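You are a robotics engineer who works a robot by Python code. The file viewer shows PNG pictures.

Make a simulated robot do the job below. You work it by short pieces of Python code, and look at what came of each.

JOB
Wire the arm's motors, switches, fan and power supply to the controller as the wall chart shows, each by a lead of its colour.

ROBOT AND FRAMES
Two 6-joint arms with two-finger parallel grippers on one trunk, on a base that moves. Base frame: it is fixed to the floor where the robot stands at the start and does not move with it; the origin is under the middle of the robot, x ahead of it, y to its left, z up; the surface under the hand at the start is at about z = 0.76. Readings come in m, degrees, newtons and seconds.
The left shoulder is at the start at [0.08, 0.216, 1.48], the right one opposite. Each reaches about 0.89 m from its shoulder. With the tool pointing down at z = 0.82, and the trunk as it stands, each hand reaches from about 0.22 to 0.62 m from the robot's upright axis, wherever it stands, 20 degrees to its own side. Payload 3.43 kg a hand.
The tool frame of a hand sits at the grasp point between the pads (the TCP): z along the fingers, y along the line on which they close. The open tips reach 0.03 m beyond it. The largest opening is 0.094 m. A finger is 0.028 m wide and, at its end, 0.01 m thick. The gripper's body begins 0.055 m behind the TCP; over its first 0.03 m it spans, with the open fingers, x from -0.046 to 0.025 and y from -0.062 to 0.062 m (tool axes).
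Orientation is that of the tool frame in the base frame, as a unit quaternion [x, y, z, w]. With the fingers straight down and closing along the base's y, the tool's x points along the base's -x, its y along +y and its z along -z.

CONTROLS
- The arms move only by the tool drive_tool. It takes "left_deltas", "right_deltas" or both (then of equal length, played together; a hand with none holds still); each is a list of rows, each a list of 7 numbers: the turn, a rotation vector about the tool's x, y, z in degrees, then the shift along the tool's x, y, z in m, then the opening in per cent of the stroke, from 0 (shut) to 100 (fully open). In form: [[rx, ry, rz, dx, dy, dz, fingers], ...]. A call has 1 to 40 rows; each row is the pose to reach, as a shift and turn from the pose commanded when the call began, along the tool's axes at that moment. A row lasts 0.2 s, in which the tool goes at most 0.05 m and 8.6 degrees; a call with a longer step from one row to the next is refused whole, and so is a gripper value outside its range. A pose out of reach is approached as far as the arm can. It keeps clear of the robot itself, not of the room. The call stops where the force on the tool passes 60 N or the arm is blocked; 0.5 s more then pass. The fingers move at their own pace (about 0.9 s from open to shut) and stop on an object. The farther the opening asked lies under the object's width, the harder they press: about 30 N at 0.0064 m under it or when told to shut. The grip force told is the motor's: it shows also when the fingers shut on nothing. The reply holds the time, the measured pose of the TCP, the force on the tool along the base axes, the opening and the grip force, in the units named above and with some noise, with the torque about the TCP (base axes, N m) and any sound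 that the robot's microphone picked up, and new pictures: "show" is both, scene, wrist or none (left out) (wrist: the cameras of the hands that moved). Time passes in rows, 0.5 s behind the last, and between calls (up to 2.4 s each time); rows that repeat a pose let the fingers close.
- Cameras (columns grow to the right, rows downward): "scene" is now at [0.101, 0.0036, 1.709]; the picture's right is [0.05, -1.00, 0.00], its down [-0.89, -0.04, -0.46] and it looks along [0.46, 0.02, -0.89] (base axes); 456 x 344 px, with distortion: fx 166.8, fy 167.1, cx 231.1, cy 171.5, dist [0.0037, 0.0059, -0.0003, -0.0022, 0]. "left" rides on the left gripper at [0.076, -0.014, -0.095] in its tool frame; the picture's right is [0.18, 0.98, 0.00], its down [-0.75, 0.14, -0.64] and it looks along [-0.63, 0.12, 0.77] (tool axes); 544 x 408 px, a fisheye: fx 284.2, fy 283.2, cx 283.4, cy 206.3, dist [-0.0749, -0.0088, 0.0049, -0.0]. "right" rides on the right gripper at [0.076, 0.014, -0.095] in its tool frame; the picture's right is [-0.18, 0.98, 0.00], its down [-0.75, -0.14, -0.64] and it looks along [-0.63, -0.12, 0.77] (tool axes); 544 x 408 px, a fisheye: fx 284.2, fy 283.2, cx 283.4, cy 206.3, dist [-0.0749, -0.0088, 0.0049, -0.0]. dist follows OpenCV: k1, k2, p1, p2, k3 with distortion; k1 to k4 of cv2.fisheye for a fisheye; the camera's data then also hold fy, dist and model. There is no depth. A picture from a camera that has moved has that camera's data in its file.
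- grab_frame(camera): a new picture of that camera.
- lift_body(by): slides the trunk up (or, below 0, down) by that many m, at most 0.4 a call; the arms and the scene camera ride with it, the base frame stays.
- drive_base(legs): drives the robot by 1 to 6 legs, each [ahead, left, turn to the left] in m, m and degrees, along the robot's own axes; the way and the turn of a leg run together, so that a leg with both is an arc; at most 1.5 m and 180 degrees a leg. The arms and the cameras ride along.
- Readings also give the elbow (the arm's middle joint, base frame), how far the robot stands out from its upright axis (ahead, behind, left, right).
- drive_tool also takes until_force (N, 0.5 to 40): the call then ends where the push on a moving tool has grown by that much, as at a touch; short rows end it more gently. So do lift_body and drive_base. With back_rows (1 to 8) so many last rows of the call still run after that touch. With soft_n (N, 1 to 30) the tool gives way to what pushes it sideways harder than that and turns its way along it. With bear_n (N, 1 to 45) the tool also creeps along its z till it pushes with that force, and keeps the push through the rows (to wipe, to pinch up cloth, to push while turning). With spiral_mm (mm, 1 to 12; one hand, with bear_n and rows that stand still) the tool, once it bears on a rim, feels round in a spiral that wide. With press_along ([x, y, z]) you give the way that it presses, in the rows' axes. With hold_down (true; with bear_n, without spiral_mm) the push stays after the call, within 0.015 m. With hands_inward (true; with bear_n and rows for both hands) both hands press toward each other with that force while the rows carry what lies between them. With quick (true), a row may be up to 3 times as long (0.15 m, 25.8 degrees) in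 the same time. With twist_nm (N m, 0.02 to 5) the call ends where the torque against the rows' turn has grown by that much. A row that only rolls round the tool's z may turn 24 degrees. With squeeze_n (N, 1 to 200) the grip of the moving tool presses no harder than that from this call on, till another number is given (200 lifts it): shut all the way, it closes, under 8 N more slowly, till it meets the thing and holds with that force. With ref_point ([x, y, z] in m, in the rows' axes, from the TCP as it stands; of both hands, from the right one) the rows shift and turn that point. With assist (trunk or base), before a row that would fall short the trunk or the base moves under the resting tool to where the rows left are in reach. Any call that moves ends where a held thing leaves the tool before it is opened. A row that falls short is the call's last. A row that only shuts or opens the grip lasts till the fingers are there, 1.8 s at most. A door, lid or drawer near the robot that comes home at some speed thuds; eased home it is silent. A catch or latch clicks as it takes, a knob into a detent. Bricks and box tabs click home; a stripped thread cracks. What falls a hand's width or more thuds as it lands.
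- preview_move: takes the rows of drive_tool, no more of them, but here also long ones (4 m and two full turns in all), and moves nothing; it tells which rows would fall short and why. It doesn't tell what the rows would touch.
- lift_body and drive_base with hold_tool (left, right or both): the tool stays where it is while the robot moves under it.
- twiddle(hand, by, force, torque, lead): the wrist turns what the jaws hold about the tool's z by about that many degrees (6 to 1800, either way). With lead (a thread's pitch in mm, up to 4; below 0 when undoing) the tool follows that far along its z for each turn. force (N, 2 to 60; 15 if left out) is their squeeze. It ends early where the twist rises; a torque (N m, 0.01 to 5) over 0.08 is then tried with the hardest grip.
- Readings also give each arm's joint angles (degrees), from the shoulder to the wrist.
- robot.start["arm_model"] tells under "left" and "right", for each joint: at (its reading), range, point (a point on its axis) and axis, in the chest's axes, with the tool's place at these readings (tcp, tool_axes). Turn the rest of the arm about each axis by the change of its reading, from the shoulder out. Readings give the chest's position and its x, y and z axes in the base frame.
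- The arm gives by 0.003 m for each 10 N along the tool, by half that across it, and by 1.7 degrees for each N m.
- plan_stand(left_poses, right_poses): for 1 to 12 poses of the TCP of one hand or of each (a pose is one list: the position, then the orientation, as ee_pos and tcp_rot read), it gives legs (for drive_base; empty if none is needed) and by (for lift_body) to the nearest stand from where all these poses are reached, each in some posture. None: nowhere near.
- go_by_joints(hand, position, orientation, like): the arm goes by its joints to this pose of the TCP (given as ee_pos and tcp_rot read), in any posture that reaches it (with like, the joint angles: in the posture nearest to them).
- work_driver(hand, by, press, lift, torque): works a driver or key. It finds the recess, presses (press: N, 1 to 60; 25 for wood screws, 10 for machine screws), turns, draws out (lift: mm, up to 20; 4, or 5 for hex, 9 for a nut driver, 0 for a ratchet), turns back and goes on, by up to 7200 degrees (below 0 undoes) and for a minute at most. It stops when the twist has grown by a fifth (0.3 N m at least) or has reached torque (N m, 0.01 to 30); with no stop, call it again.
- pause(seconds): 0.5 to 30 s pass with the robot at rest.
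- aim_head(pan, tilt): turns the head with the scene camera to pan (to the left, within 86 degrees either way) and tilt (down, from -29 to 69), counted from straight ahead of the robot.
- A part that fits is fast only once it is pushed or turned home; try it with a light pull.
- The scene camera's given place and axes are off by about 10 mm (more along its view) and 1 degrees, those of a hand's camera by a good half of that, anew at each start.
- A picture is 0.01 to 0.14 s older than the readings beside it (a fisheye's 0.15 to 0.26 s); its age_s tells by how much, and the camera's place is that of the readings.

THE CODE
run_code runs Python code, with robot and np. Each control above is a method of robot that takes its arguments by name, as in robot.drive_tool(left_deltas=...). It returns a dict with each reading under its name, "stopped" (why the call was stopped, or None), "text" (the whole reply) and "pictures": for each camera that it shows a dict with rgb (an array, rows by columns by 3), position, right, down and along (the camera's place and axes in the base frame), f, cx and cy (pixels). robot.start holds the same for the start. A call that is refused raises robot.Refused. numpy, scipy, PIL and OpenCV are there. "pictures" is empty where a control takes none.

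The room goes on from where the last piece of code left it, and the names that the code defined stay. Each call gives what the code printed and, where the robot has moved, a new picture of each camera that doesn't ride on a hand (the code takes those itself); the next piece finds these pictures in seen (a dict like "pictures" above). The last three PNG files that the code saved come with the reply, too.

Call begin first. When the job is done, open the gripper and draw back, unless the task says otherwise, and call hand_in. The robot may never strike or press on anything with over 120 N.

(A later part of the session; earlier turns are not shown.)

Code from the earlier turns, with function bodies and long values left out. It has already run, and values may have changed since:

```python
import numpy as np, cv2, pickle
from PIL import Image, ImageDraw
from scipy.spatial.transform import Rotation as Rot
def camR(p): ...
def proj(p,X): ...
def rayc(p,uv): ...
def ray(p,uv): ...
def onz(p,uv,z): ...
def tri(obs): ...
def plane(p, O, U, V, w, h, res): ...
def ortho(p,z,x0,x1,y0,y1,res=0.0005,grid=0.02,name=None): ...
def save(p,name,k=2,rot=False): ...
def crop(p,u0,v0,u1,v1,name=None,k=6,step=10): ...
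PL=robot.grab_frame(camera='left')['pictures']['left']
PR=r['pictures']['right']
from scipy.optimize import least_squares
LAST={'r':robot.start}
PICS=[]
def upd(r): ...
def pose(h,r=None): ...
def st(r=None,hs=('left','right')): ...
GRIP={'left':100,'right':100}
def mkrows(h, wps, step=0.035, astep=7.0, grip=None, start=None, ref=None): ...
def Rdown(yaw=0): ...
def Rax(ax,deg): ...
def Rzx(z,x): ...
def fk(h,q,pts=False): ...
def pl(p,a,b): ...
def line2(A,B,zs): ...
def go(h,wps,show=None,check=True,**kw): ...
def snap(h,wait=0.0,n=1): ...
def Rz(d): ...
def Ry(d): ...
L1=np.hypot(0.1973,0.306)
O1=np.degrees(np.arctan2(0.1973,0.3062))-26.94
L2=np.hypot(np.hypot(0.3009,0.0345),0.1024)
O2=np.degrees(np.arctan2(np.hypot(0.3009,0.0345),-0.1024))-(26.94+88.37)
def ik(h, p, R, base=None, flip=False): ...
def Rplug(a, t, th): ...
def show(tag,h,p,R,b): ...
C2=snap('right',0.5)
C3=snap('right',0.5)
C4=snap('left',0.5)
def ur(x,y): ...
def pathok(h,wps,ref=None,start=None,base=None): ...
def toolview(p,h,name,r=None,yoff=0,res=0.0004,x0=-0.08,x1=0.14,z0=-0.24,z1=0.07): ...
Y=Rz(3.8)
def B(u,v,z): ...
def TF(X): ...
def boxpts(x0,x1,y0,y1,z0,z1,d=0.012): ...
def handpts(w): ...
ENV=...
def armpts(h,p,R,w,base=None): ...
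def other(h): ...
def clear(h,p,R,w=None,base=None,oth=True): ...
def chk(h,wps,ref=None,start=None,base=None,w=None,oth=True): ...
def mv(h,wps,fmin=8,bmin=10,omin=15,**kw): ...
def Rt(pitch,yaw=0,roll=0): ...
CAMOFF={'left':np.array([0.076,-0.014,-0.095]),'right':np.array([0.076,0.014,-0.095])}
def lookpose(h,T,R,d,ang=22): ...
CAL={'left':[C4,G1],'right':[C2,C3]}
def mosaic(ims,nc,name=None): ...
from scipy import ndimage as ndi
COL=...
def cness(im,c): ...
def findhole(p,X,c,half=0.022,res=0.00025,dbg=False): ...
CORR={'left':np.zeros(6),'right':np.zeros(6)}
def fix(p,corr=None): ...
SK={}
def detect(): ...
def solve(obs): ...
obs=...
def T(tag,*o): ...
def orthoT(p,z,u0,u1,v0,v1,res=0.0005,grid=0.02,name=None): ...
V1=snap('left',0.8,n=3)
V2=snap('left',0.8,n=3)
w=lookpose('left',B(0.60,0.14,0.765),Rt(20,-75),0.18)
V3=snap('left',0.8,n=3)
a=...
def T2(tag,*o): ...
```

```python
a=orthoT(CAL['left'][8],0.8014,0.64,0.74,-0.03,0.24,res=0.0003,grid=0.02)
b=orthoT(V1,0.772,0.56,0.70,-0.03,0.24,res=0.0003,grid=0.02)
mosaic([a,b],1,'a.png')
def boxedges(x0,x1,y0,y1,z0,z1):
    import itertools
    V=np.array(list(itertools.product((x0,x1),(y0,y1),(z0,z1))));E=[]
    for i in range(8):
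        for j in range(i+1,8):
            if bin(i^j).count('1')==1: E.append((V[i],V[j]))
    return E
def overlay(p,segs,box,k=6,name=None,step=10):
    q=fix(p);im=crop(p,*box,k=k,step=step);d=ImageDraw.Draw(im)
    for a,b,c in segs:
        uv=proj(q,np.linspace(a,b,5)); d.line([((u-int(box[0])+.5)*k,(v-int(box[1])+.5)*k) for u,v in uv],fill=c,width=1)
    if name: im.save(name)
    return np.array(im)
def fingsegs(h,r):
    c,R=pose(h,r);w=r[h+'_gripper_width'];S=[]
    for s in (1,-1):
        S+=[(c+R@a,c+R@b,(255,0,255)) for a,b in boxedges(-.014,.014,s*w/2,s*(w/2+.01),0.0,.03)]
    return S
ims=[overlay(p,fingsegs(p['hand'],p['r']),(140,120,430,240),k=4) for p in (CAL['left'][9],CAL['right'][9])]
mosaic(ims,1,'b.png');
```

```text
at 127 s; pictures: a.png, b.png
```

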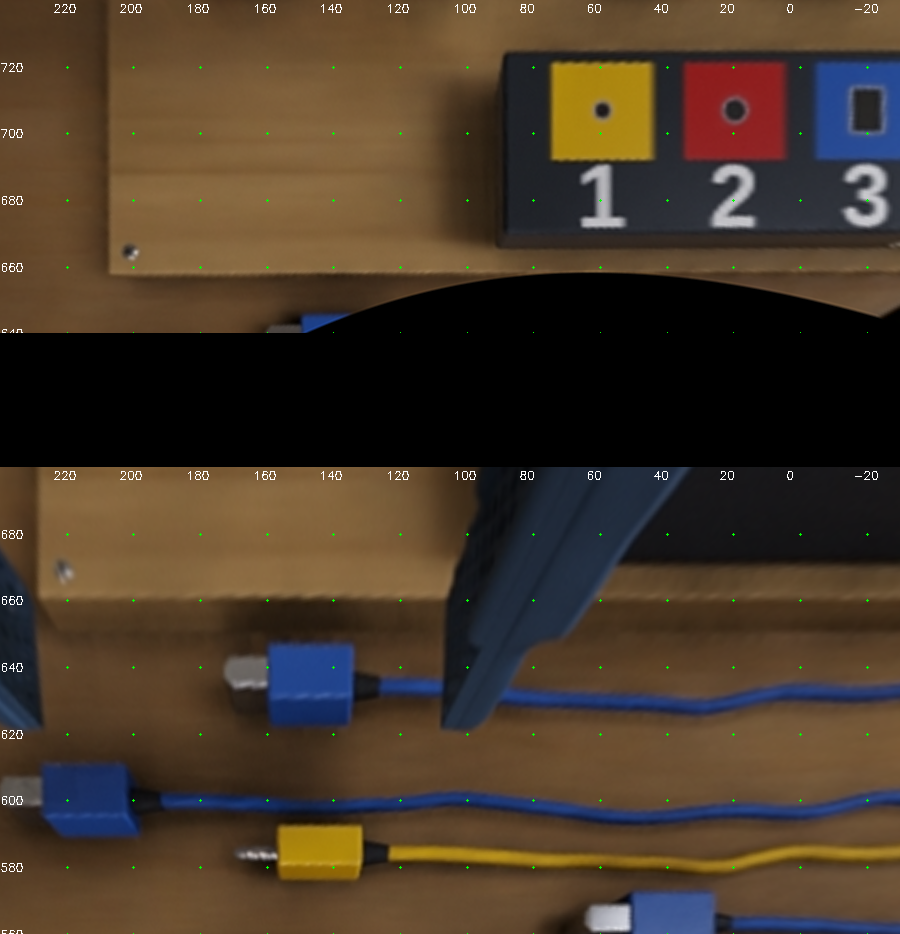

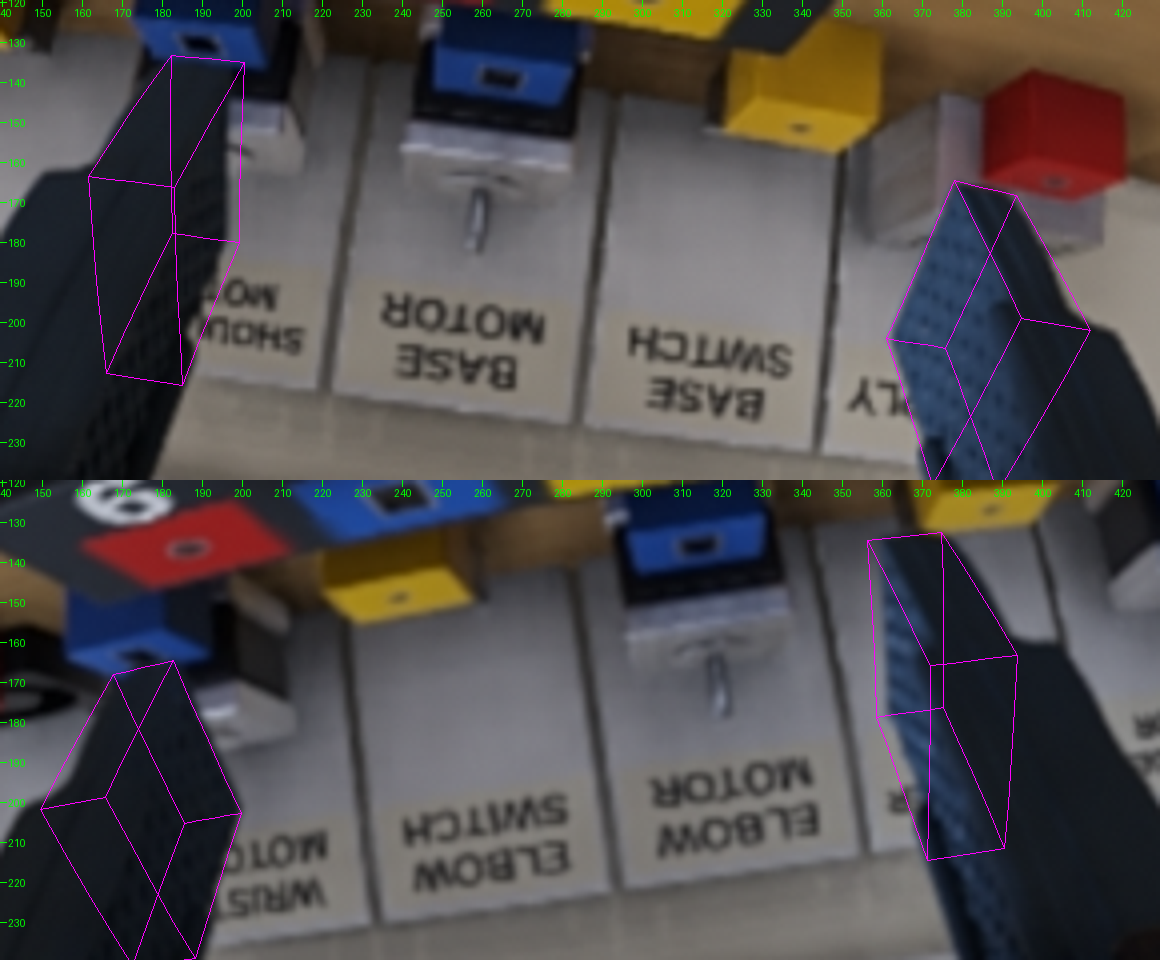

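```python
src6 = r'''
ENV.update({'table':(0.39,0.87,-0.62,0.30,0.70,0.760),'board':(0.660,0.86,-0.43,0.23,0.7,0.772),'ctrl':(0.670,0.726,-0.289,0.088,0.7,0.8015),
 'dsock':(0.764,0.80,-0.396,0.196,0.7,0.7957),'dev':(0.796,0.85,-0.405,0.205,0.7,0.806),'shaft':(0.812,0.822,-0.315,0.045,0.7,0.828),
 'signs':(0.847,0.87,-0.42,0.22,0.7,0.87),'wall':(0.862,1.2,-2,2,0,3)})
# plug frame columns: a (to tip), w, t (top)
DIM={'b':(0.026,0.016,0.012,0.013,0.008,0.0116),'y':(0.026,0.012,0.012,0.014,0.0035,0.0035),'r':(0.026,0.012,0.012,0.0095,0.0055,0.0055)}
def Rflat(yaw): return Rz(3.8+yaw)
def plugsegs(c,R,col,color=(0,255,0)):
    L,W,H,l,w,h=DIM[col]
    S=[(c+R@a,c+R@b,color) for a,b in boxedges(-L/2,L/2,-W/2,W/2,-H/2,H/2)]
    S+=[(c+R@a,c+R@b,(255,0,255)) for a,b in boxedges(L/2,L/2+l,-w/2,w/2,-h/2,h/2)]
    return S
def socksegs(X,col,color=(0,255,255)):
    a,b={'b':(0.0065,0.0045),'y':(0.0022,0.0022),'r':(0.0033,0.0033)}[col];S=[]
    for aa,bb in ((a,b),(0.015,0.015)):
        P=[X+Y@[sa*aa,sb*bb,0] for sa,sb in ((1,1),(1,-1),(-1,-1),(-1,1))]
        S+=[(P[i],P[(i+1)%4],color) for i in range(4)]
    return S
def occluded(cam,P,r,margin=0.0012):
    m=np.zeros(len(P),bool)
    for h in ('left','right'):
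        c,R=pose(h,r);w=r[h+'_gripper_width'];o=(cam-c)@R;d=(P-cam)@R
        bs=[(-.046,.025,-.062,.062,-.11,-.055)]
        for s in (1,-1):
            y=sorted((s*(w/2+0.0012),s*(w/2+.010)));bs.append((-.014,.014,y[0],y[1],0,.03))
            y=sorted((s*(w/2+0.0012),s*(w/2+.017)));bs.append((-.014,.014,y[0],y[1],-.055,0))
        for b in bs:
            lo=np.array(b[0::2])-margin;hi=np.array(b[1::2])+margin
            t1=(lo-o)/d;t2=(hi-o)/d;tn=np.minimum(t1,t2).max(1);tf=np.maximum(t1,t2).min(1)
            m|=(tn<tf)&(tn<1.02)&(tf>0)
    return m
def silh(cam,c,R,col,n=10):
    L,W,H=DIM[col][:3];hs=np.array([L,W,H])/2-0.0002;o=(cam-c)@R;P=[];D=[]
    for ax in range(3):
        i,j=[k for k in range(3) if k!=ax]
        for si in (1,-1):
            for sj in (1,-1):
                if (si*o[i]>hs[i])!=(sj*o[j]>hs[j]):
                    m=max(4,int(hs[ax]*2/0.0015))
                    for s in np.linspace(-hs[ax]+0.0015,hs[ax]-0.0015,m):
                        p=np.zeros(3);p[ax]=s;p[i]=si*hs[i];p[j]=sj*hs[j];P.append(p);D.append(np.eye(3)[ax])
    return np.array(P),np.array(D)
def edgeobs(p,c,R,col,rng):
    q=fix(p);P,D=silh(q['position'],c,R,col);Pw=c+P@R.T
    ok=~occluded(q['position'],Pw,p['r']);P,D,Pw=P[ok],D[ok],Pw[ok]
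    if len(P)==0: return None
    uv=proj(q,Pw);dv=proj(q,Pw+0.001*D@R.T)-uv;n=np.c_[-dv[:,1],dv[:,0]];n/=np.linalg.norm(n,axis=1)[:,None]
    n*=np.sign(((uv-proj(q,c))*n).sum(1))[:,None]
    if 'k'+col not in p:
        f=p['rgb'].astype(np.float32);Rr,G,Bl=f[...,0],f[...,1],f[...,2]
        k={'b':Bl-Rr,'y':(Rr+G)/2-Bl*1.3,'r':Rr-1.3*G}[col];p['k'+col]=k.astype(np.float32)
    s=np.arange(-rng-1,rng+1.01,0.25)
    X=(uv[:,None]+s[None,:,None]*n[:,None]).astype(np.float32)
    pr=cv2.remap(p['k'+col],X[...,0],X[...,1],cv2.INTER_CUBIC)
    g=ndi.gaussian_filter1d(-np.gradient(pr,axis=1)*4,2.0,axis=1)[:,4:-4];ss=s[4:-4]
    i=(g*(1-0.3*(ss/rng)**2)).argmax(1);gm=g[np.arange(len(i)),i]
    ok=(gm>5)&(i>0)&(i<len(ss)-1)&(uv[:,1]>3)&(uv[:,0]>3)&(uv[:,0]<540)
    return q,P[ok],(uv+ss[i][:,None]*n)[ok],n[ok]
def fitplug(ps,c0,R0,col,sig=(0.01,0.01,1e-5,1e-4,1e-4,0.5),rngs=(7,5,3,2,2),shift=None):
    # sig: prior sigmas of shift along a,w,t and turn about a,w,t ; shift: per picture offset of the plug's position
    x=np.zeros(6);sig=np.array(sig);shift=shift or [np.zeros(3)]*len(ps)
    def ps_(x): return c0+R0@x[:3],R0@Rot.from_rotvec(x[3:]).as_matrix()
    for rng in rngs:
        c,R=ps_(x);O=[(edgeobs(p,c+sh,R,col,rng),sh) for p,sh in zip(ps,shift)];O=[(o,sh) for o,sh in O if o is not None and len(o[1])]
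        def res(z):
            c,R=ps_(z*sig)
            return np.concatenate([((proj(q,c+sh+P@R.T)-uv)*n).sum(1) for (q,P,uv,n),sh in O]+[z])
        s=least_squares(res,x/sig,loss='cauchy',f_scale=max(0.5,rng/4));x=s.x*sig
    e=s.fun[:-6];c,R=ps_(x)
    return c,R,(len(e),round(float(np.median(np.abs(e))),2),round(float((np.abs(e)<0.7).mean()),2))
def yawof(R): a=TF(R[:,0]); return np.degrees(np.arctan2(a[1],a[0]))
def around(p,X,hw=45,hh=35):
    u,v=proj(fix(p),X)[0]; return (int(u-hw),int(v-hh),int(u+hw),int(v+hh))
'''
open('lib6.py','w').write(src6); exec(src6)
ims=[]
for p in (V1,V2,V3):
    for c0,col in ((B(0.603,0.213,0.766),'b'),(B(0.543,0.158,0.766),'y')):
        c,R,e=fitplug([p],c0,Rflat(92),col); print(TF(c)*1000,round(yawof(R),1),e)
        ims.append(overlay(p,plugsegs(c,R,col),around(p,c),k=4))
mosaic(ims,3,'a.png');
```

```text
[603.363 214.998 766.   ] 90.0 (63, 0.01, 1.0)
[542.627 159.961 766.   ] 89.1 (62, 0.28, 0.89)
[602.336 214.074 766.   ] 91.7 (64, 0.24, 0.98)
[541.473 159.395 766.   ] 91.8 (62, 0.47, 0.6)
[602.082 213.937 766.   ] 90.8 (61, 0.21, 0.92)
[540.826 158.782 766.   ] 91.0 (58, 0.25, 0.9)
at 127 s; pictures: a.png
```

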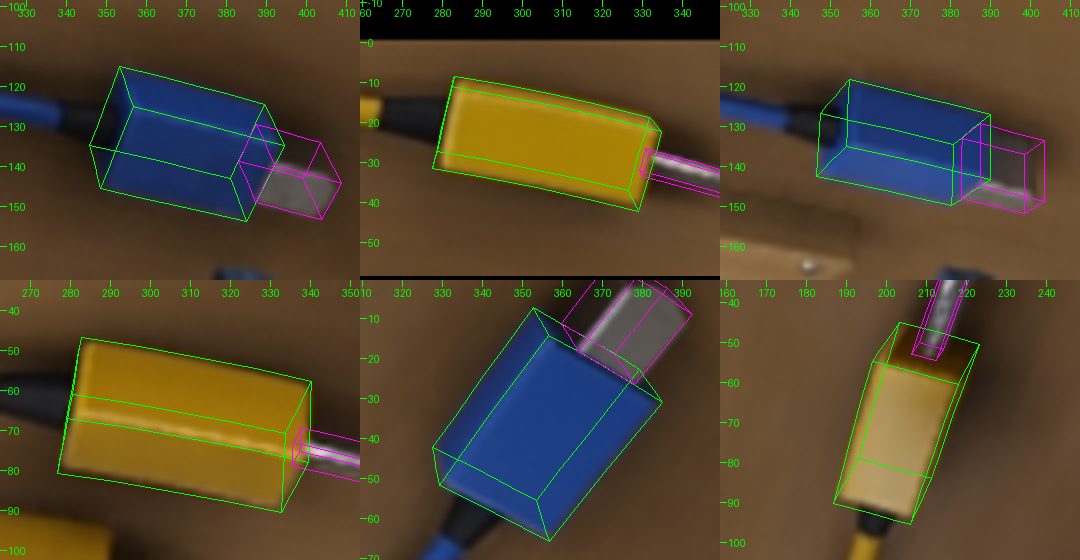

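```python
KOFF=np.array([-0.014,0,0.03])
def pickpose(c,yaw,hgt,th=60,ka=-0.003):
    Rp=Rflat(yaw);R=Rplug(Rp[:,0],[0,0,1],th)
    K=np.array(c)+ka*Rp[:,0];K[2]=0.760+hgt
    return K-R@KOFF,R
cB=B(0.6025,0.2143,0.766)
wo=lookpose('left',cB+[0,0,0.0],Rt(40,-8),0.25,ang=18); print(TF(wo[0]))
mv('left',[(B(0.56,0.2,0.90),Rt(35,-10)),wo])
wp=[(B(0.60,-0.15,0.93),Rt(10,0)),(B(0.60,0.0,0.89),Rt(0,-45)@Ry(10)),pickpose(cB,90.5,0.10),pickpose(cB,90.5,0.035)]
print([ik('right',*w)[0] for w in wp]); print(chk('right',wp,w=0.028))
print(clear('right',*pickpose(cB,90.5,0.001),w=0.028))
```

```text
[0.512 0.227 0.875]
Traceback (most recent call last):
  File "code24", line 9, in <module>
    mv('left',[(B(0.56,0.2,0.90),Rt(35,-10)),wo])
    ~~^^^^^^^^^^^^^^^^^^^^^^^^^^^^^^^^^^^^^^^^^^^
  File "code5", line 19, in go
    if 'every row is in reach' not in t: raise RuntimeError(t)
                                         ^^^^^^^^^^^^^^^^^^^^^
RuntimeError: left hand would fall short: row 12 (row 12: the arm would meet the robot's body; short by 0.009 m and 1.0 degrees; the last pose is in reach with the trunk moved by -0.05 m; with assist the robot looks for a place from which the rows are in reach)
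at 127 s; pictures: scene
```

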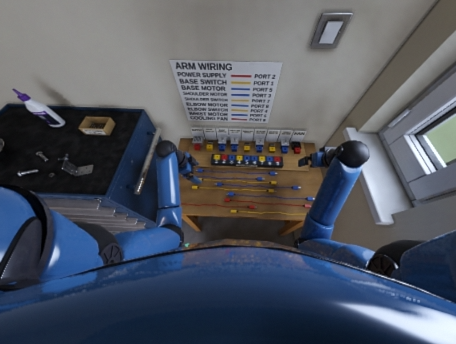

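```python
wo=(B(0.60,0.22,0.96),Rt(25,0))
mv('left',[(B(0.60,0.2,0.90),Rt(25,-30)),wo])
wp=[(B(0.62,-0.15,0.93),Rt(10,0)),(B(0.60,0.0,0.89),Rt(-10,-45)),pickpose(cB,90.5,0.08),pickpose(cB,90.5,0.035)]
for w in wp: print(w[1][:,2],w[1][:,0],ik('right',*w)[0])
wp2=[(B(0.62,-0.15,0.93),Rt(10,0)),(B(0.60,0.0,0.89),Rt(-10,-45)),pickpose(cB,90.5,0.08),pickpose(cB,90.5,0.035)]
print(chk('right',wp,w=0.028))
print(clear('right',*pickpose(cB,90.5,0.001),w=0.028))
```

```text
[ 0.173  0.012 -0.985] [-0.983 -0.065 -0.174] [ -18.103   15.426  111.626   -3.47  -117.471   16.12 ]
[-0.131  0.114 -0.985] [-0.741  0.649  0.174] [ -30.444   25.727   87.776   10.729 -115.651   79.792]
[-0.065  0.864 -0.5  ] [-0.037  0.499  0.866] [-35.604  24.139  68.132  53.799 -61.55  111.38 ]
[-0.065  0.864 -0.5  ] [-0.037  0.499  0.866] [-35.603  25.556  57.71   58.292 -56.51  102.668]
{'n': 27, 'joint': -4, 'fing': np.float64(35.0), 'fw': 'table', 'body': 25, 'bw': 'ctrl', 'oth': 1}
(np.float64(45.23198177384518), (np.float64(0.0010000000000000009), 'table'), (np.float64(0.0037871870788979134), 'board'), np.float64(0.010142821618725605))
at 129 s; pictures: scene
```

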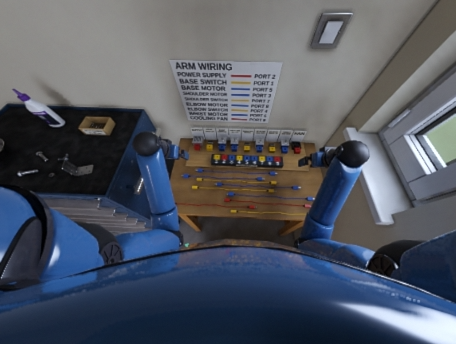

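```python
src7 = r'''
def fk2(h,q):
    r=LAST['r'];c=np.array(r['chest position']);Rb=np.array(r['chest axes']).T
    s=1 if h=='left' else -1
    a1=np.radians(q[1]+O1);a2=np.radians(q[1]+q[2]+O2)
    W=np.array([0.0796,s*0.2156,0])+Rz(s*q[0])@np.array([L1*np.sin(a1)+L2*np.sin(a2),0,-L1*np.cos(a1)-L2*np.cos(a2)])
    R=Rz(s*q[0])@Ry(-(q[1]+q[2]))@Rz(s*q[3])@Ry(-q[4])@Rz(s*q[5])@np.diag([-1.,1,-1])
    R=Rb@R;u,_,vt=np.linalg.svd(R);R=u@vt
    return c+Rb@W+0.205*R[:,2],R
def jpath(h,goals,start=None,bump=0.0):
    a=start if start is not None else pose(h);out=[]
    for g in goals:
        qa=ik(h,*a)[0];qb=ik(h,*g)[0]
        if qb is None: raise RuntimeError('goal out of reach')
        S=np.linspace(0,1,61);Ps=[fk2(h,qa+(qb-qa)*s) for s in S]
        Ps=[(p+[0,0,bump*np.sin(np.pi*s)],R) for (p,R),s in zip(Ps,S)]
        last=a
        for i in range(1,60):
            n=Ps[i+1]
            if np.linalg.norm(n[0]-last[0])>0.033 or np.degrees(Rot.from_matrix(last[1].T@n[1]).magnitude())>6.7:
                out.append(Ps[i]);last=Ps[i]
        out.append(g);a=g
    return out
def jmv(h,goals,bump=0.0,**kw): return mv(h,jpath(h,goals,bump=bump),**kw)
def chk(h,wps,ref=None,start=None,base=None,w=None,oth=True):
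    p0,R0=start if start is not None else pose(h)
    rows=mkrows(h,wps,start=(p0,R0),ref=ref)
    cs=[clear(h,p0+R0@r[3:6],R0@Rot.from_rotvec(np.radians(r[:3])).as_matrix(),w,base,oth) for r in rows]
    f=min(c[1] for c in cs);b=min(c[2] for c in cs)
    return dict(n=len(rows),joint=round(float(min(c[0] for c in cs))),fing=round(float(f[0])*1000,1),fw=f[1],body=round(float(b[0])*1000),bw=b[1],oth=round(float(min(c[3] for c in cs))*1000))
def perr(h,w):
    p,R=pose(h); return (TF(p-w[0])*1000).round(1),np.degrees(TF(Rot.from_matrix(R@w[1].T).as_rotvec())).round(1)
'''
open('lib7.py','w').write(src7); exec(src7)
print(fk2('left',ik('left',*pose('left'))[0])[0],pose('left')[0])
PARK={'left':(B(0.62,0.22,1.06),Rt(45,0)),'right':(B(0.62,-0.40,1.03),Rt(45,0))}
jmv('left',[PARK['left']])
wp=jpath('right',[pickpose(cB,90.5,0.08)])+[pickpose(cB,90.5,0.035)]
print(chk('right',wp,w=0.028))
mv('right',wp,grip=30,bmin=5)
p=snap('right',0.8,n=2); st(); print(perr('right',wp[-1]))
c,R,e=fitplug([p],cB,Rflat(90.5),'b'); print(TF(c)*1000,yawof(R),e)
save(p,'a.png')
overlay(p,plugsegs(c,R,'b')+fingsegs('right',p['r']),around(p,c,90,70),k=5,name='b.png');
```

```text
[0.583 0.262 0.963] [0.584 0.262 0.963]
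{'n': 27, 'joint': 3, 'fing': 35.0, 'fw': 'table', 'body': 25, 'bw': 'ctrl', 'oth': 25}
left p [0.604 0.258 1.06 ] z [ 0.705  0.048 -0.708] x [-0.706 -0.049 -0.707] F [-0.8, -0.4, 0.5] w 0.094 0.0 q [12.7, 7.6, 0.0, 140.4, 9.0, -103.5, -6.8]
right p [0.592 0.232 0.823] z [-0.068  0.862 -0.502] x [-0.041  0.501  0.865] F [0.6, -0.4, 0.3] w 0.028 0.1 q [-35.4, 26.3, 0.0, 56.6, 58.5, -56.7, 102.1]
stopped None clock 137.3 base [0.1225, -0.0524, 3.8] chest [0.1209, -0.0521, 1.3094]
(array([3.5, 0.3, 0.6]), array([-0.2, -0.1,  0.2]))
[603.293 216.265 766.   ] 91.71634313863525 (61, 0.29, 0.67)
at 137 s; pictures: scene, a.png, b.png
```

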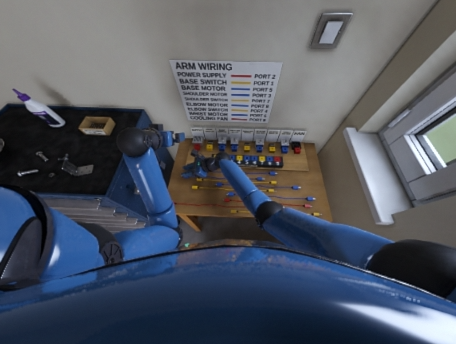

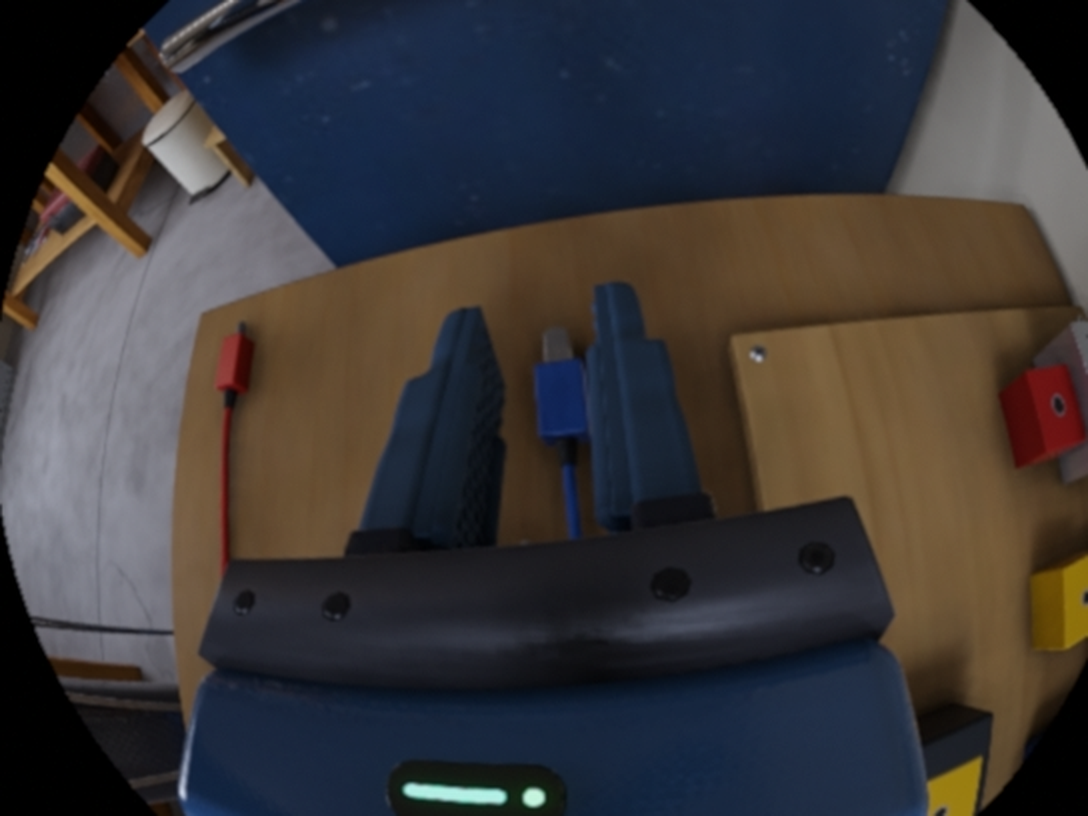

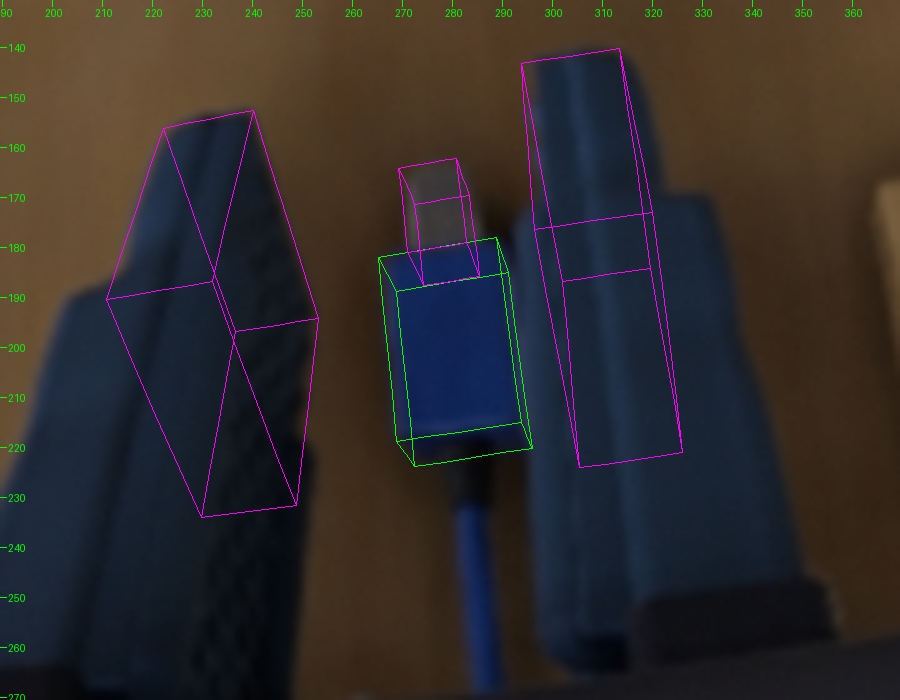

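```python
def fine(h,w,n=2,tol=0.0005,ref=None,**kw):
    for i in range(n):
        p,R=pose(h)
        if np.linalg.norm(p-w[0])<tol and np.degrees(Rot.from_matrix(R@w[1].T).magnitude())<0.25: break
        r=go(h,[w,w],check=False,**kw)
        if r['stopped']: return r
    return LAST['r']
c=B(0.6033,0.216,0.766)
w=pickpose(c,90.7,0.008); print(chk('right',[w]))
go('right',[w],step=0.01,until_force=6); fine('right',w); print(perr('right',w))
p=snap('right',0.6,n=2)
c,R,e=fitplug([p],c,Rflat(90.7),'b'); print(TF(c)*1000,yawof(R),e)
a=overlay(p,plugsegs(c,R,'b'),around(p,c,70,55),k=4)
w=pickpose(c,yawof(R),0.005); fine('right',w); print(perr('right',w))
r=go('right',[pickpose(c,yawof(R),-0.003)],step=0.001,until_force=3,check=False)
print(r['text'])
r=upd(robot.pause(seconds=0.8)); pp,RR=pose('right'); print('K',TF(pp+RR@KOFF)*1000,r['right_wrist_force'],r['right_torque'])
p=snap('right',0,n=2)
mosaic([a,overlay(p,plugsegs(c,R,'b'),around(p,c,70,55),k=4)],2,'a.png');
```

```text
{'n': 1, 'joint': 47, 'fing': 8.0, 'fw': 'table', 'body': 5, 'bw': 'ctrl', 'oth': 86}
(array([-1.3,  0.5, -0.5]), array([-0.,  0.,  0.]))
[603.987 215.929 766.   ] 92.03310691017603 (44, 0.23, 0.93)
(array([-0.1, -1.5,  0.5]), array([-0. ,  0. ,  0.3]))
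STOPPED stopped in row 9 (right hand): the force on the tool changed by as much as was asked; the commanded pose now lies on the row's line, as far along as the tool got
clock: 144.0
left_ee_pos: [0.6045, 0.2581, 1.0599]
left_tcp_rot: [-0.031, 0.923, 0.013, 0.383]
left_wrist_force: [0.2, -0.5, -1.3]
left_torque: [0.02, 0.01, -0.01]
left_gripper_width: 0.094
left_gripper_force: 0.0
left_joint angles: [12.7, 7.5, 0.0, 140.4, 9.0, -103.5, -6.8]
left_elbow: [0.2674, 0.1923, 0.9575]
right_ee_pos: [0.5906, 0.2335, 0.7864]
right_tcp_rot: [0.58, 0.643, 0.335, -0.371]
right_wrist_force: [1.7, -0.5, 0.8]
right_torque: [0.02, -0.02, -0.03]
right_gripper_width: 0.0277
right_gripper_force: 0.1
right_joint angles: [-35.4, 30.1, 0.0, 43.5, 64.4, -53.5, 91.2]
right_elbow: [0.3801, -0.1276, 1.0146]
right joints allow a turn about the tool's z of: [80.0, -260.0]
trunk travel left (down, up): [-0.642, 0.198]
robot x, y, heading: [0.1225, -0.0524, 3.8]
stands out: [0.54, 0.402, 0.351, 0.353]
chest position: [0.121, -0.0522, 1.3094]
chest axes: [[0.9979, 0.0641, -0.0002], [-0.0641, 0.9979, 0.0], [0.0002, 0.0, 1.0]]
head pan, tilt: [2.9, 62.5]
stopped in row 9 (right hand): the force on the tool changed by as much as was asked; the commanded pose now lies on the row's line, as far along as the tool got
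K [603.999 212.817 759.273] [0.8, 0.9, 2.1] [-0.01, 0.03, -0.03]
at 145 s; pictures: scene, a.png
```

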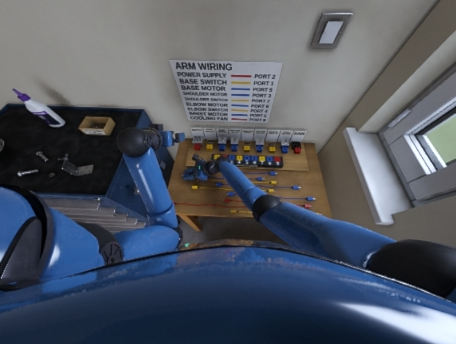

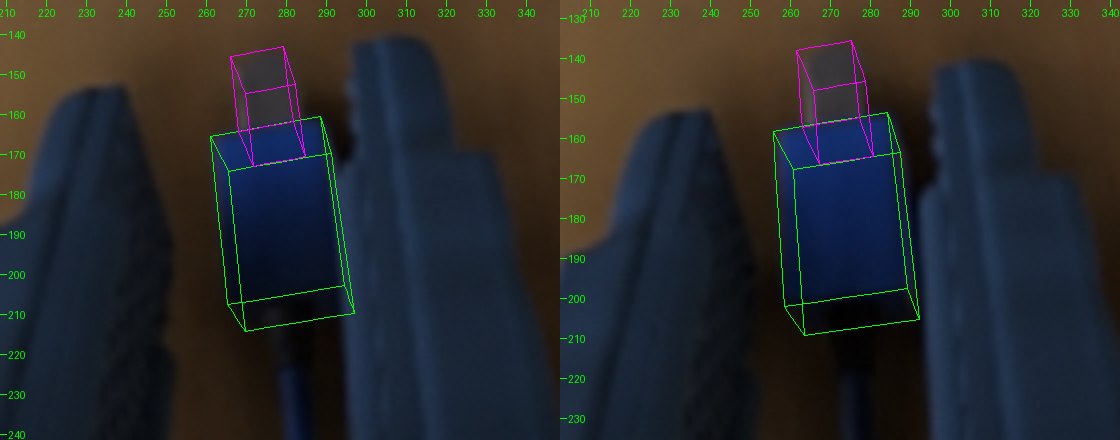

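```python
def rel(h,d=(0,0,0),rv=(0,0,0),n=1,hold=0,grip=None,ref=None,**kw):
    # shift d and turn rv (degrees) in table axes, relative to the commanded pose
    p,R=pose(h)
    if grip is not None: GRIP[h]=grip
    ref=np.zeros(3) if ref is None else np.array(ref)
    rows=[]
    for i in list(range(1,n+1))+[n]*hold:
        s=i/n;rl=R.T@Y@np.array(rv,float)*s;Rr=Rot.from_rotvec(np.radians(rl)).as_matrix()
        rows.append([float(a) for a in list(rl)+list(R.T@Y@np.array(d,float)*s+ref-Rr@ref)+[GRIP[h]]])
    r=upd(robot.drive_tool(**{h+'_deltas':rows},**kw))
    if r['stopped']: print('STOPPED',r['stopped'])
    return r
def Kpos(h): pp,RR=pose(h); return (TF(pp+RR@KOFF)*1000).round(1)
r=rel('right',(0,0,0.0013),hold=1); print(Kpos('right'),r['right_wrist_force'])
r=rel('right',grip=0,hold=4); print(Kpos('right'),r['right_wrist_force'],r['right_gripper_width'],r['right_gripper_force'])
p1=snap('right',0.6,n=2); r=LAST['r']; print(Kpos('right'),r['right_wrist_force'],r['right_gripper_width'],r['right_gripper_force'])
c1,R1,e=fitplug([p1],c,R,'b'); print(TF(c1)*1000,yawof(R1),e)
pp,RR=pose('right'); HOLD={'c':RR.T@(c1-pp),'R':RR.T@R1}; print(HOLD)
r=rel('right',(0,-0.02,0.05),n=5); p2=snap('right',0.6,n=2); print(LAST['r']['right_wrist_force'],LAST['r']['right_gripper_width'])
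pp,RR=pose('right')
mosaic([overlay(p1,plugsegs(c1,R1,'b'),(200,125,345,235),k=4),overlay(p2,plugsegs(pp+RR@HOLD['c'],RR@HOLD['R'],'b'),(200,125,345,235),k=4)],2,'a.png');
save(snap('left'),'b.png')
```

```text
[603.3 212.1 760. ] [-0.4, -0.6, 1.0]
[603.8 212.4 760.4] [0.2, 0.2, 0.0] 0.0147 29.8
[603.8 212.4 760.4] [-0.3, 0.2, -0.9] 0.0147 29.7
[606.064 217.211 766.   ] 93.06680820876495 (17, 0.16, 0.94)
{'c': array([-0.007,  0.002,  0.031]), 'R': array([[ 0.502, -0.014,  0.865],
       [-0.024, -1.   , -0.002],
       [ 0.865, -0.02 , -0.502]])}
[0.3, 0.3, -0.6] 0.0147
at 150 s; pictures: scene, a.png, b.png
```

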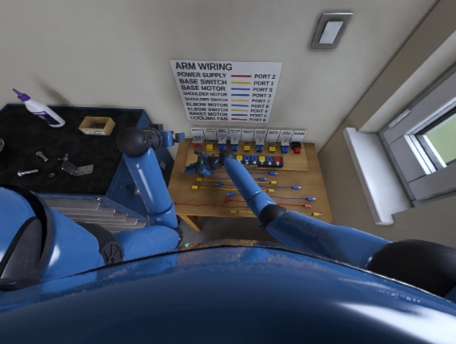

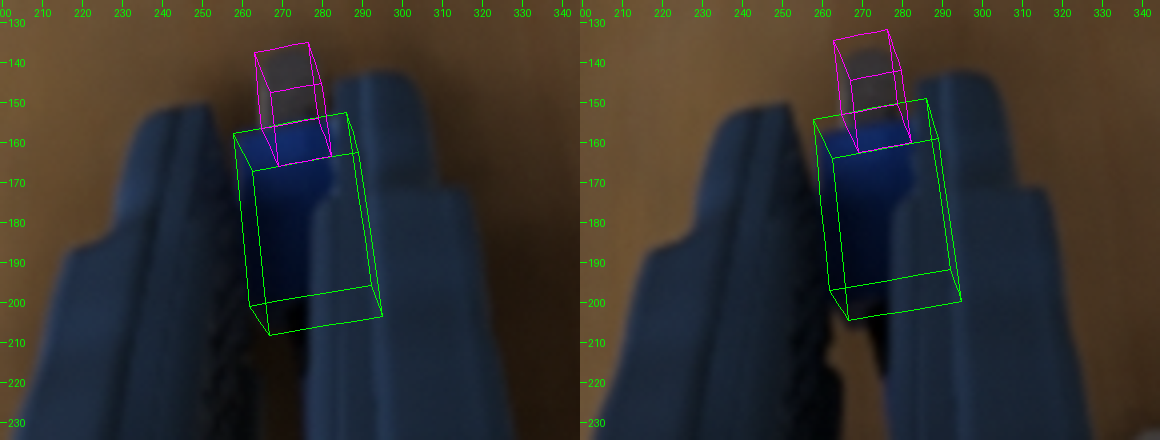

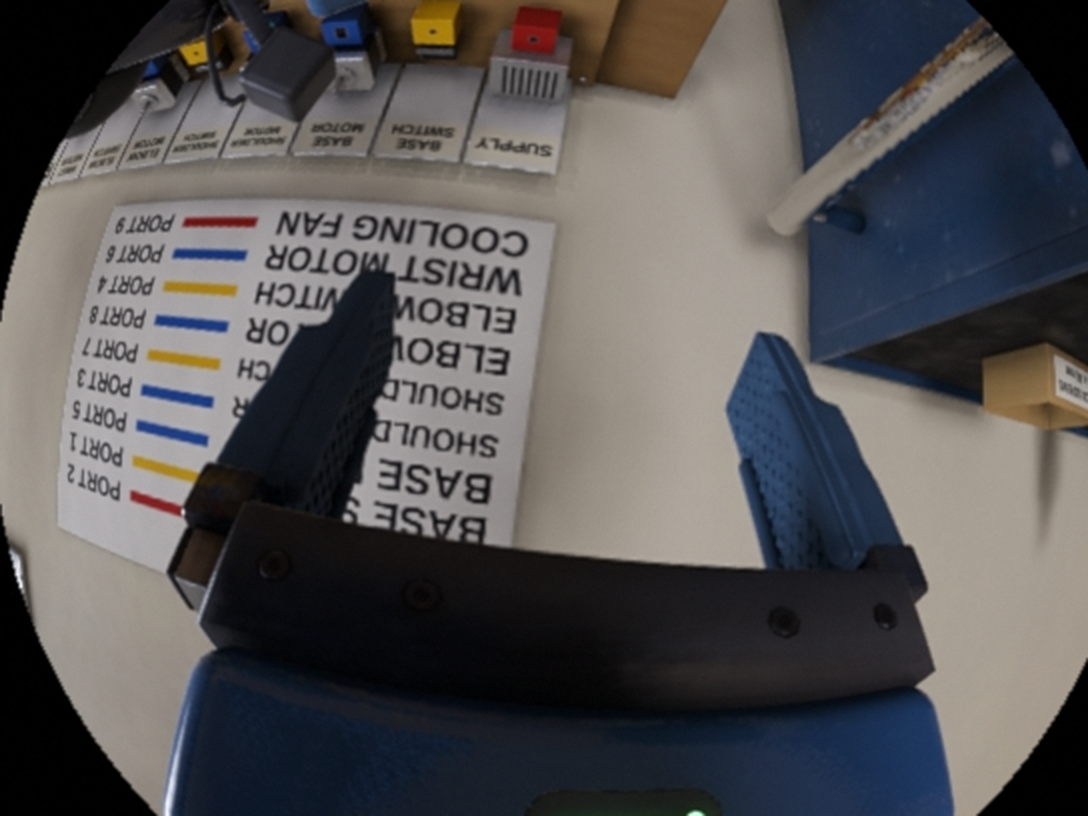

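```python
for p in PICS:
    if p['hand']=='right':
        pp,RR=pose('right',p['r']); Rc=RR.T@camR(p)
        if p is PICS[0]: Rc0=Rc
        print(((p['position']-pp)@RR*1000).round(1),np.degrees(Rot.from_matrix(Rc0.T@Rc).as_rotvec()).round(2))
for i in range(4):
    r=upd(robot.pause(seconds=0.5)); q=robot.grab_frame(camera='right')['pictures']['right']; print(r['right_ee_pos'],r['right_tcp_rot'],(q['position']*1000).round(1),r['chest position'])
```

```text
Traceback (most recent call last):
  File "code29", line 6, in <module>
    print(((p['position']-pp)@RR*1000).round(1),np.degrees(Rot.from_matrix(Rc0.T@Rc).as_rotvec()).round(2))
                                                                           ^^^
NameError: name 'Rc0' is not defined
at 150 s; pictures: none, as the robot has not moved
```

```python
Rc0=None
for p in PICS:
    if p['hand']=='right':
        pp,RR=pose('right',p['r']); Rc=RR.T@camR(p)
        if Rc0 is None: Rc0=Rc
        print(((p['position']-pp)@RR*1000).round(1),np.degrees(Rot.from_matrix(Rc0.T@Rc).as_rotvec()).round(2))
for i in range(4):
    r=upd(robot.pause(seconds=0.5)); q=robot.grab_frame(camera='right')['pictures']['right']; print(r['right_ee_pos'],r['right_tcp_rot'],(q['position']*1000).round(1),r['chest position'])
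```

```text
[ 75.9  13.6 -94.3] [0. 0. 0.]
[ 76.2  15.  -93.9] [-0.01  0.07  0.02]
[ 75.3  14.3 -93.9] [-0.02  0.04 -0.13]
[ 76.4  14.7 -94.8] [-0.17 -0.02  0.07]
[ 75.5  12.6 -96.1] [-0.17 -0.17 -0.22]
[ 76.4  13.1 -95.8] [ 0.07 -0.01 -0.05]
[ 75.7  12.  -94.7] [-0.03 -0.03 -0.11]
[ 75.1  13.  -96.5] [-0.02 -0.01 -0.06]
[ 74.8  12.  -94.8] [ 0.02 -0.07 -0.08]
[ 74.8  14.3 -94.6] [-0.   0.2 -0.1]
[ 76.   14.9 -94.8] [-0.02 -0.05  0.06]
[ 74.   12.5 -94.4] [-0.02  0.14 -0.11]
[ 76.3  15.4 -94.7] [ 0.04  0.15 -0.05]
[ 76.3  14.4 -94.4] [-0.07  0.04 -0.1 ]
[ 76.3  16.1 -96.2] [-0.1  -0.03 -0.09]
[ 76.1  14.2 -95.3] [ 0.04 -0.02  0.08]
[ 76.8  14.8 -94.9] [-0.18  0.16 -0.11]
[ 76.8  14.9 -94.8] [-0.13  0.01 -0.13]
[ 76.8  15.7 -94.4] [ 0.02  0.03 -0.07]
[ 75.9  15.5 -95.9] [-0.1   0.09 -0.05]
[0.5912, 0.2135, 0.8389] [0.583, 0.641, 0.335, -0.37] [611.1 170.3 952.6] [0.121, -0.0521, 1.3094]
[0.5912, 0.2135, 0.8389] [0.583, 0.641, 0.335, -0.37] [611.1 170.3 952.6] [0.121, -0.0521, 1.3094]
[0.5912, 0.2135, 0.8389] [0.583, 0.641, 0.335, -0.37] [611.1 170.3 952.6] [0.121, -0.0521, 1.3094]
[0.5912, 0.2135, 0.8389] [0.583, 0.641, 0.335, -0.37] [611.1 170.3 952.6] [0.121, -0.0521, 1.3094]
at 152 s; pictures: scene
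```

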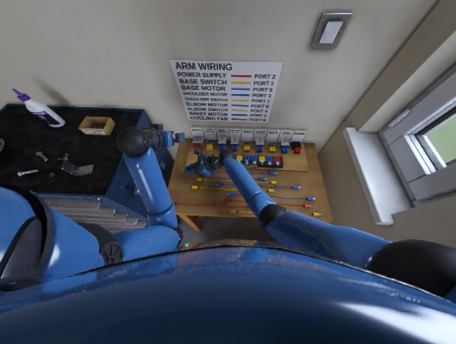

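```python
NOM={}
for h in ('left','right'):
    ps=[p for p in PICS if p['hand']==h]
    NOM[h]=(np.mean([(p['position']-pose(h,p['r'])[0])@pose(h,p['r'])[1] for p in ps],0),Rot.from_matrix([pose(h,p['r'])[1].T@camR(p) for p in ps]).mean().as_matrix())
    print(h,NOM[h][0]*1000)
for h in CAL:
    for p in CAL[h]: p['hand']=h
def mixed(p,a,b):
    pp,RR=pose(p['hand'],p['r']);n=NOM[p['hand']];q=dict(p);q.pop('raw',None)
    q['position']=p['position']*(1-a)+a*(pp+RR@n[0]);R0=camR(p)
    R=R0@Rot.from_rotvec(b*Rot.from_matrix(R0.T@RR@n[1]).as_rotvec()).as_matrix();q['right'],q['down'],q['along']=R.T
    return q
CAL0=CAL;CORR0=dict(CORR);SK0=dict(SK)
for a,b in ((0,0),(0.5,0),(1,0),(0,1),(0.5,0.5),(1,1)):
    CAL={h:[mixed(p,a,b) for p in CAL0[h]] for h in CAL0};CORR.update(CORR0);SK.update(SK0)
    e=solve(obs);print(a,b,np.sqrt((e**2).mean()).round(3),np.median(np.abs(e)).round(3),CORR['right'][:3]*1000,TF(SK['P5'])*1000)
CAL=CAL0;CORR.update(CORR0);SK.update(SK0)
```

```text
left [ 75.903 -14.506 -95.162]
right [ 75.868  14.145 -94.954]
0 0 0.793 0.487 [ 5.322 -2.835 -5.118] [ 707.521 -100.337  801.389]
0.5 0 0.574 0.37 [ 4.859 -2.364 -5.797] [ 706.995 -100.203  802.032]
1 0 0.783 0.462 [ 3.853 -2.103 -6.196] [ 706.535 -100.211  802.322]
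0 1 0.849 0.565 [ 5.332 -2.372 -5.55 ] [ 707.337 -100.122  801.59 ]
0.5 0.5 0.549 0.332 [ 4.857 -2.211 -5.95 ] [ 706.899 -100.17   802.062]
1 1 0.737 0.436 [ 3.933 -1.657 -6.546] [ 706.421 -100.061  802.54 ]
at 152 s; pictures: none, as the robot has not moved
```

```python
NOM['left']=(np.array([0.076,-0.014,-0.095]),NOM['left'][1]);NOM['right']=(np.array([0.076,0.014,-0.095]),NOM['right'][1])
CAL={h:[mixed(p,.5,.5) for p in CAL0[h]] for h in CAL0};e=solve(obs);print(e.std(),{k:(TF(SK[k])*1000).round(1) for k in ('P1','P9','D1','D8')})
# regular board model
ix=np.arange(9);Pp=np.array([TF(SK['P%d'%(i+1)]) for i in ix]);Dd=np.array([TF(SK['D%d'%(i+1)]) for i in ix])
print(np.polyfit(ix,Pp,1)*1000,np.polyfit(ix[:8],Dd[:8],1)*1000)
P5c=Pp.mean(0); sl=np.polyfit(ix,Pp,1)[0][0]/0.04
for i in ix:
    SK['P%d'%(i+1)]=B(P5c[0]+sl*0.04*(i-4),P5c[1]-0.04*(i-4),P5c[2]); SK['D%d'%(i+1)]=B(P5c[0]+0.072+sl*0.07*(i-4),P5c[1]-0.07*(i-4),P5c[2]-0.006)
src8 = r'''
def camintool(h):
    n=NOM[h];return n[0]+n[1]@CORR[h][:3],n[1]@Rot.from_rotvec(CORR[h][3:6]).as_matrix()
def fix(p,corr=None):
    if 'raw' in p: p=p['raw']
    q=dict(p);q['raw']=p
    if 'pnp' in p: q['position'],R2=p['pnp']
    else:
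        m=mixed(p,.5,.5) if 'r' in p else p; R=camR(m);c=CORR[p['hand']]
        q['position']=m['position']+R@c[:3];R2=R@Rot.from_rotvec(c[3:6]).as_matrix()
    q['right'],q['down'],q['along']=R2.T
    return q
def tool(p):
    q=fix(p);c,Rc=camintool(p['hand']);R=camR(q)@Rc.T
    return q['position']-R@c,R
def pnp(p,skip=(),extra=()):
    p.pop('pnp',None);q=fix(p);O=list(extra)
    for k in SK:
        if k in skip or k in DONE: continue
        if occluded(q['position'],SK[k]+np.array([[0,0,0],[.007,0,0],[-.007,0,0],[0,.006,0],[0,-.006,0]]),p['r']).any(): continue
        f=findhole(q,SK[k],COL[k])
        if f is not None and np.linalg.norm(f[1]-SK[k])<0.005: O.append((k,SK[k],f[0]))
    if not O: return []
    c0,R0=q['position'],camR(q);sig=np.array([0.0007]*3+[0.002]*3)
    def cam(z):
        x=z*sig;qq=dict(q);qq['position']=c0+x[:3];R=R0@Rot.from_rotvec(x[3:]).as_matrix();qq['right'],qq['down'],qq['along']=R.T;return qq
    X=np.array([o[1] for o in O]);UV=np.array([o[2] for o in O])
    s=least_squares(lambda z:np.r_[(proj(cam(z),X)-UV).ravel()/0.25,z],np.zeros(6),loss='soft_l1',f_scale=1.5)
    qq=cam(s.x);p['pnp']=(qq['position'],camR(qq))
    return [o[0] for o in O],round(float(np.abs(proj(qq,X)-UV).mean()),2),(TF(qq['position']-c0)*1000).round(1)
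def RINS(yaw=0): # upright plug: a down, t toward the robot
    a=np.array([0,0,-1.]);t=Rz(3.8+yaw)@[-1,0,0];return np.array([a,np.cross(t,a),t]).T
def tipoff(H): return H['c']+H['R'][:,0]*(DIM[H['col']][0]/2+DIM[H['col']][3])
def inspose(H,X,hgt,yaw=0):
    R=RINS(yaw)@H['R'].T
    return np.array(X)+[0,0,hgt]-R@tipoff(H),R
def heldsegs(H,pR): return plugsegs(pR[0]+pR[1]@H['c'],pR[1]@H['R'],H['col'])
def tiperr(H,pR,X):
    Rp=pR[1]@H['R'];return (TF(pR[0]+pR[1]@tipoff(H)-X)*1000).round(2),np.degrees(TF(Rot.from_matrix(Rp@RINS().T).as_rotvec())).round(1)
def nominalH(col,th,ka,kh):
    s,c=np.sin(np.radians(th)),np.cos(np.radians(th));a=np.array([c,0,s]);t=np.array([s,0,-c])
    return {'col':col,'c':KOFF-ka*a+(0.006-kh)*t,'R':np.array([a,np.cross(t,a),t]).T}
def obspose(h,X,side,others=None,dmin=0.19):
    # a pose of hand h that sees X from the side (+1: from the left)
    best=None;o=other(h);r0=LAST['r']
    for az in (90,75,60):
      for d in (0.20,0.225,0.25,0.28):
        if d<dmin: continue
        for el in (22,30,38):
          for ang in (12,22):
            for lat in (0,25,-25):
                pitch=90-el-ang;R=Rt(pitch,-side*az+lat)
                dr=Rz(3.8-side*az)@np.array([np.cos(np.radians(el)),0,-np.sin(np.radians(el))])
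                p=X-d*dr-R@CAMOFF[h]
                sc=d*1000+(90-az)*1.2+el*1.2+abs(lat)*0.3
                if best is not None and sc>best[0]: continue
                q,m,E=ik(h,p,R)
                if m<6: continue
                m,f,b,ot=clear(h,p,R,0.094)
                if f[0]<0.055 or b[0]<0.035 or ot<0.03: continue
                best=(sc,(p,R),(az,d,el,ang,lat))
    return best
'''
open('lib8.py','w').write(src8); exec(src8)
DONE={}
H=nominalH('b',60,-0.0038,0.0007)
t1=tool(p1); print(TF(t1[0]+t1[1]@KOFF)*1000, H['c'])
w=inspose(H,SK['P3'],0.04)
wp=jpath('right',[w],bump=0.02); print(chk('right',wp))
mv('right',wp); st()
ob=obspose('left',SK['P3'],1); print(ob)
print(chk('left',jpath('left',[ob[1]])))
```

```text
0.5490633056051615 {'P1': array([707.1,  59.4, 801.9]), 'P9': array([ 706.5, -260. ,  801.7]), 'D1': array([779.5, 179.8, 794.9]), 'D8': array([ 778.5, -310.2,  795.3])}
[[ -0.059 -39.905  -0.027]
 [707.095  59.345 802.028]] [[ -0.11  -69.929   0.054]
 [779.308 179.373 795.465]]
[604.699 212.946 760.682] [-0.008  0.     0.031]
{'n': 22, 'joint': 28, 'fing': 25.5, 'fw': 'ctrl', 'body': 36, 'bw': 'ctrl', 'oth': 50}
left p [0.605 0.258 1.06 ] z [ 0.705  0.048 -0.708] x [-0.706 -0.047 -0.706] F [0.8, 0.2, -0.2] w 0.094 0.1 q [12.7, 7.6, 0.0, 140.4, 9.0, -103.5, -6.8]
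right p [0.688 0.025 0.891] z [ 0.499  0.036 -0.866] x [-0.864 -0.059 -0.501] F [0.6, 0.2, -0.1] w 0.0147 30.0 q [-33.4, 19.8, 0.0, 92.7, -15.8, -86.7, 30.5]
stopped None clock 156.6 base [0.1225, -0.0524, 3.8] chest [0.121, -0.0521, 1.3094]
(276.4, (array([0.713, 0.138, 0.905]), array([[-0.037,  0.998,  0.055],
       [ 0.558,  0.066, -0.827],
       [-0.829,  0.   , -0.559]])), (90, 0.25, 22, 12, 0))
{'n': 17, 'joint': 10, 'fing': 66.0, 'fw': 'shaft', 'body': 40, 'bw': 'handle', 'oth': 39}
at 157 s; pictures: scene
```

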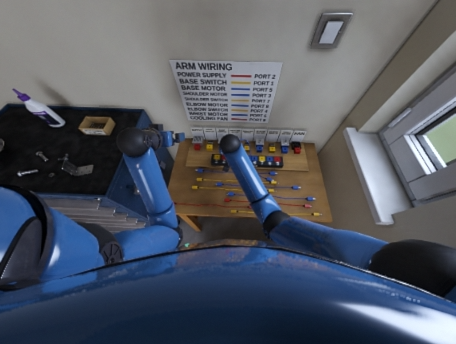

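```python
jmv('left',[ob[1]])
pr=snap('right',0.8,n=2); pl_=snap('left',0,n=2)
print(pnp(pr),pnp(pl_)); print(tiperr(H,tool(pr),SK['P3']))
save(pr,'a.png',rot=True); save(pl_,'b.png',rot=True)
S=heldsegs(H,tool(pr))+socksegs(SK['P3'],'b'); tp=tool(pr)[0]+tool(pr)[1]@tipoff(H)
mosaic([overlay(pr,S,around(pr,tp,50,50),k=5),overlay(pl_,S,around(pl_,tp,42,42),k=6)],2,'c.png');
```

```text
(['P1', 'P2', 'D2', 'P3', 'D3', 'P4', 'P5', 'D5', 'P6', 'P7', 'P8'], 0.16, array([-0.7,  0.4,  1. ])) (['P1', 'D2', 'D3'], 0.08, array([ 0.1,  0.2, -0.1]))
(array([ 2.04,  0.78, 40.02]), array([0.1, 0. , 0.1]))
at 161 s; pictures: scene, a.png, b.png, c.png
```

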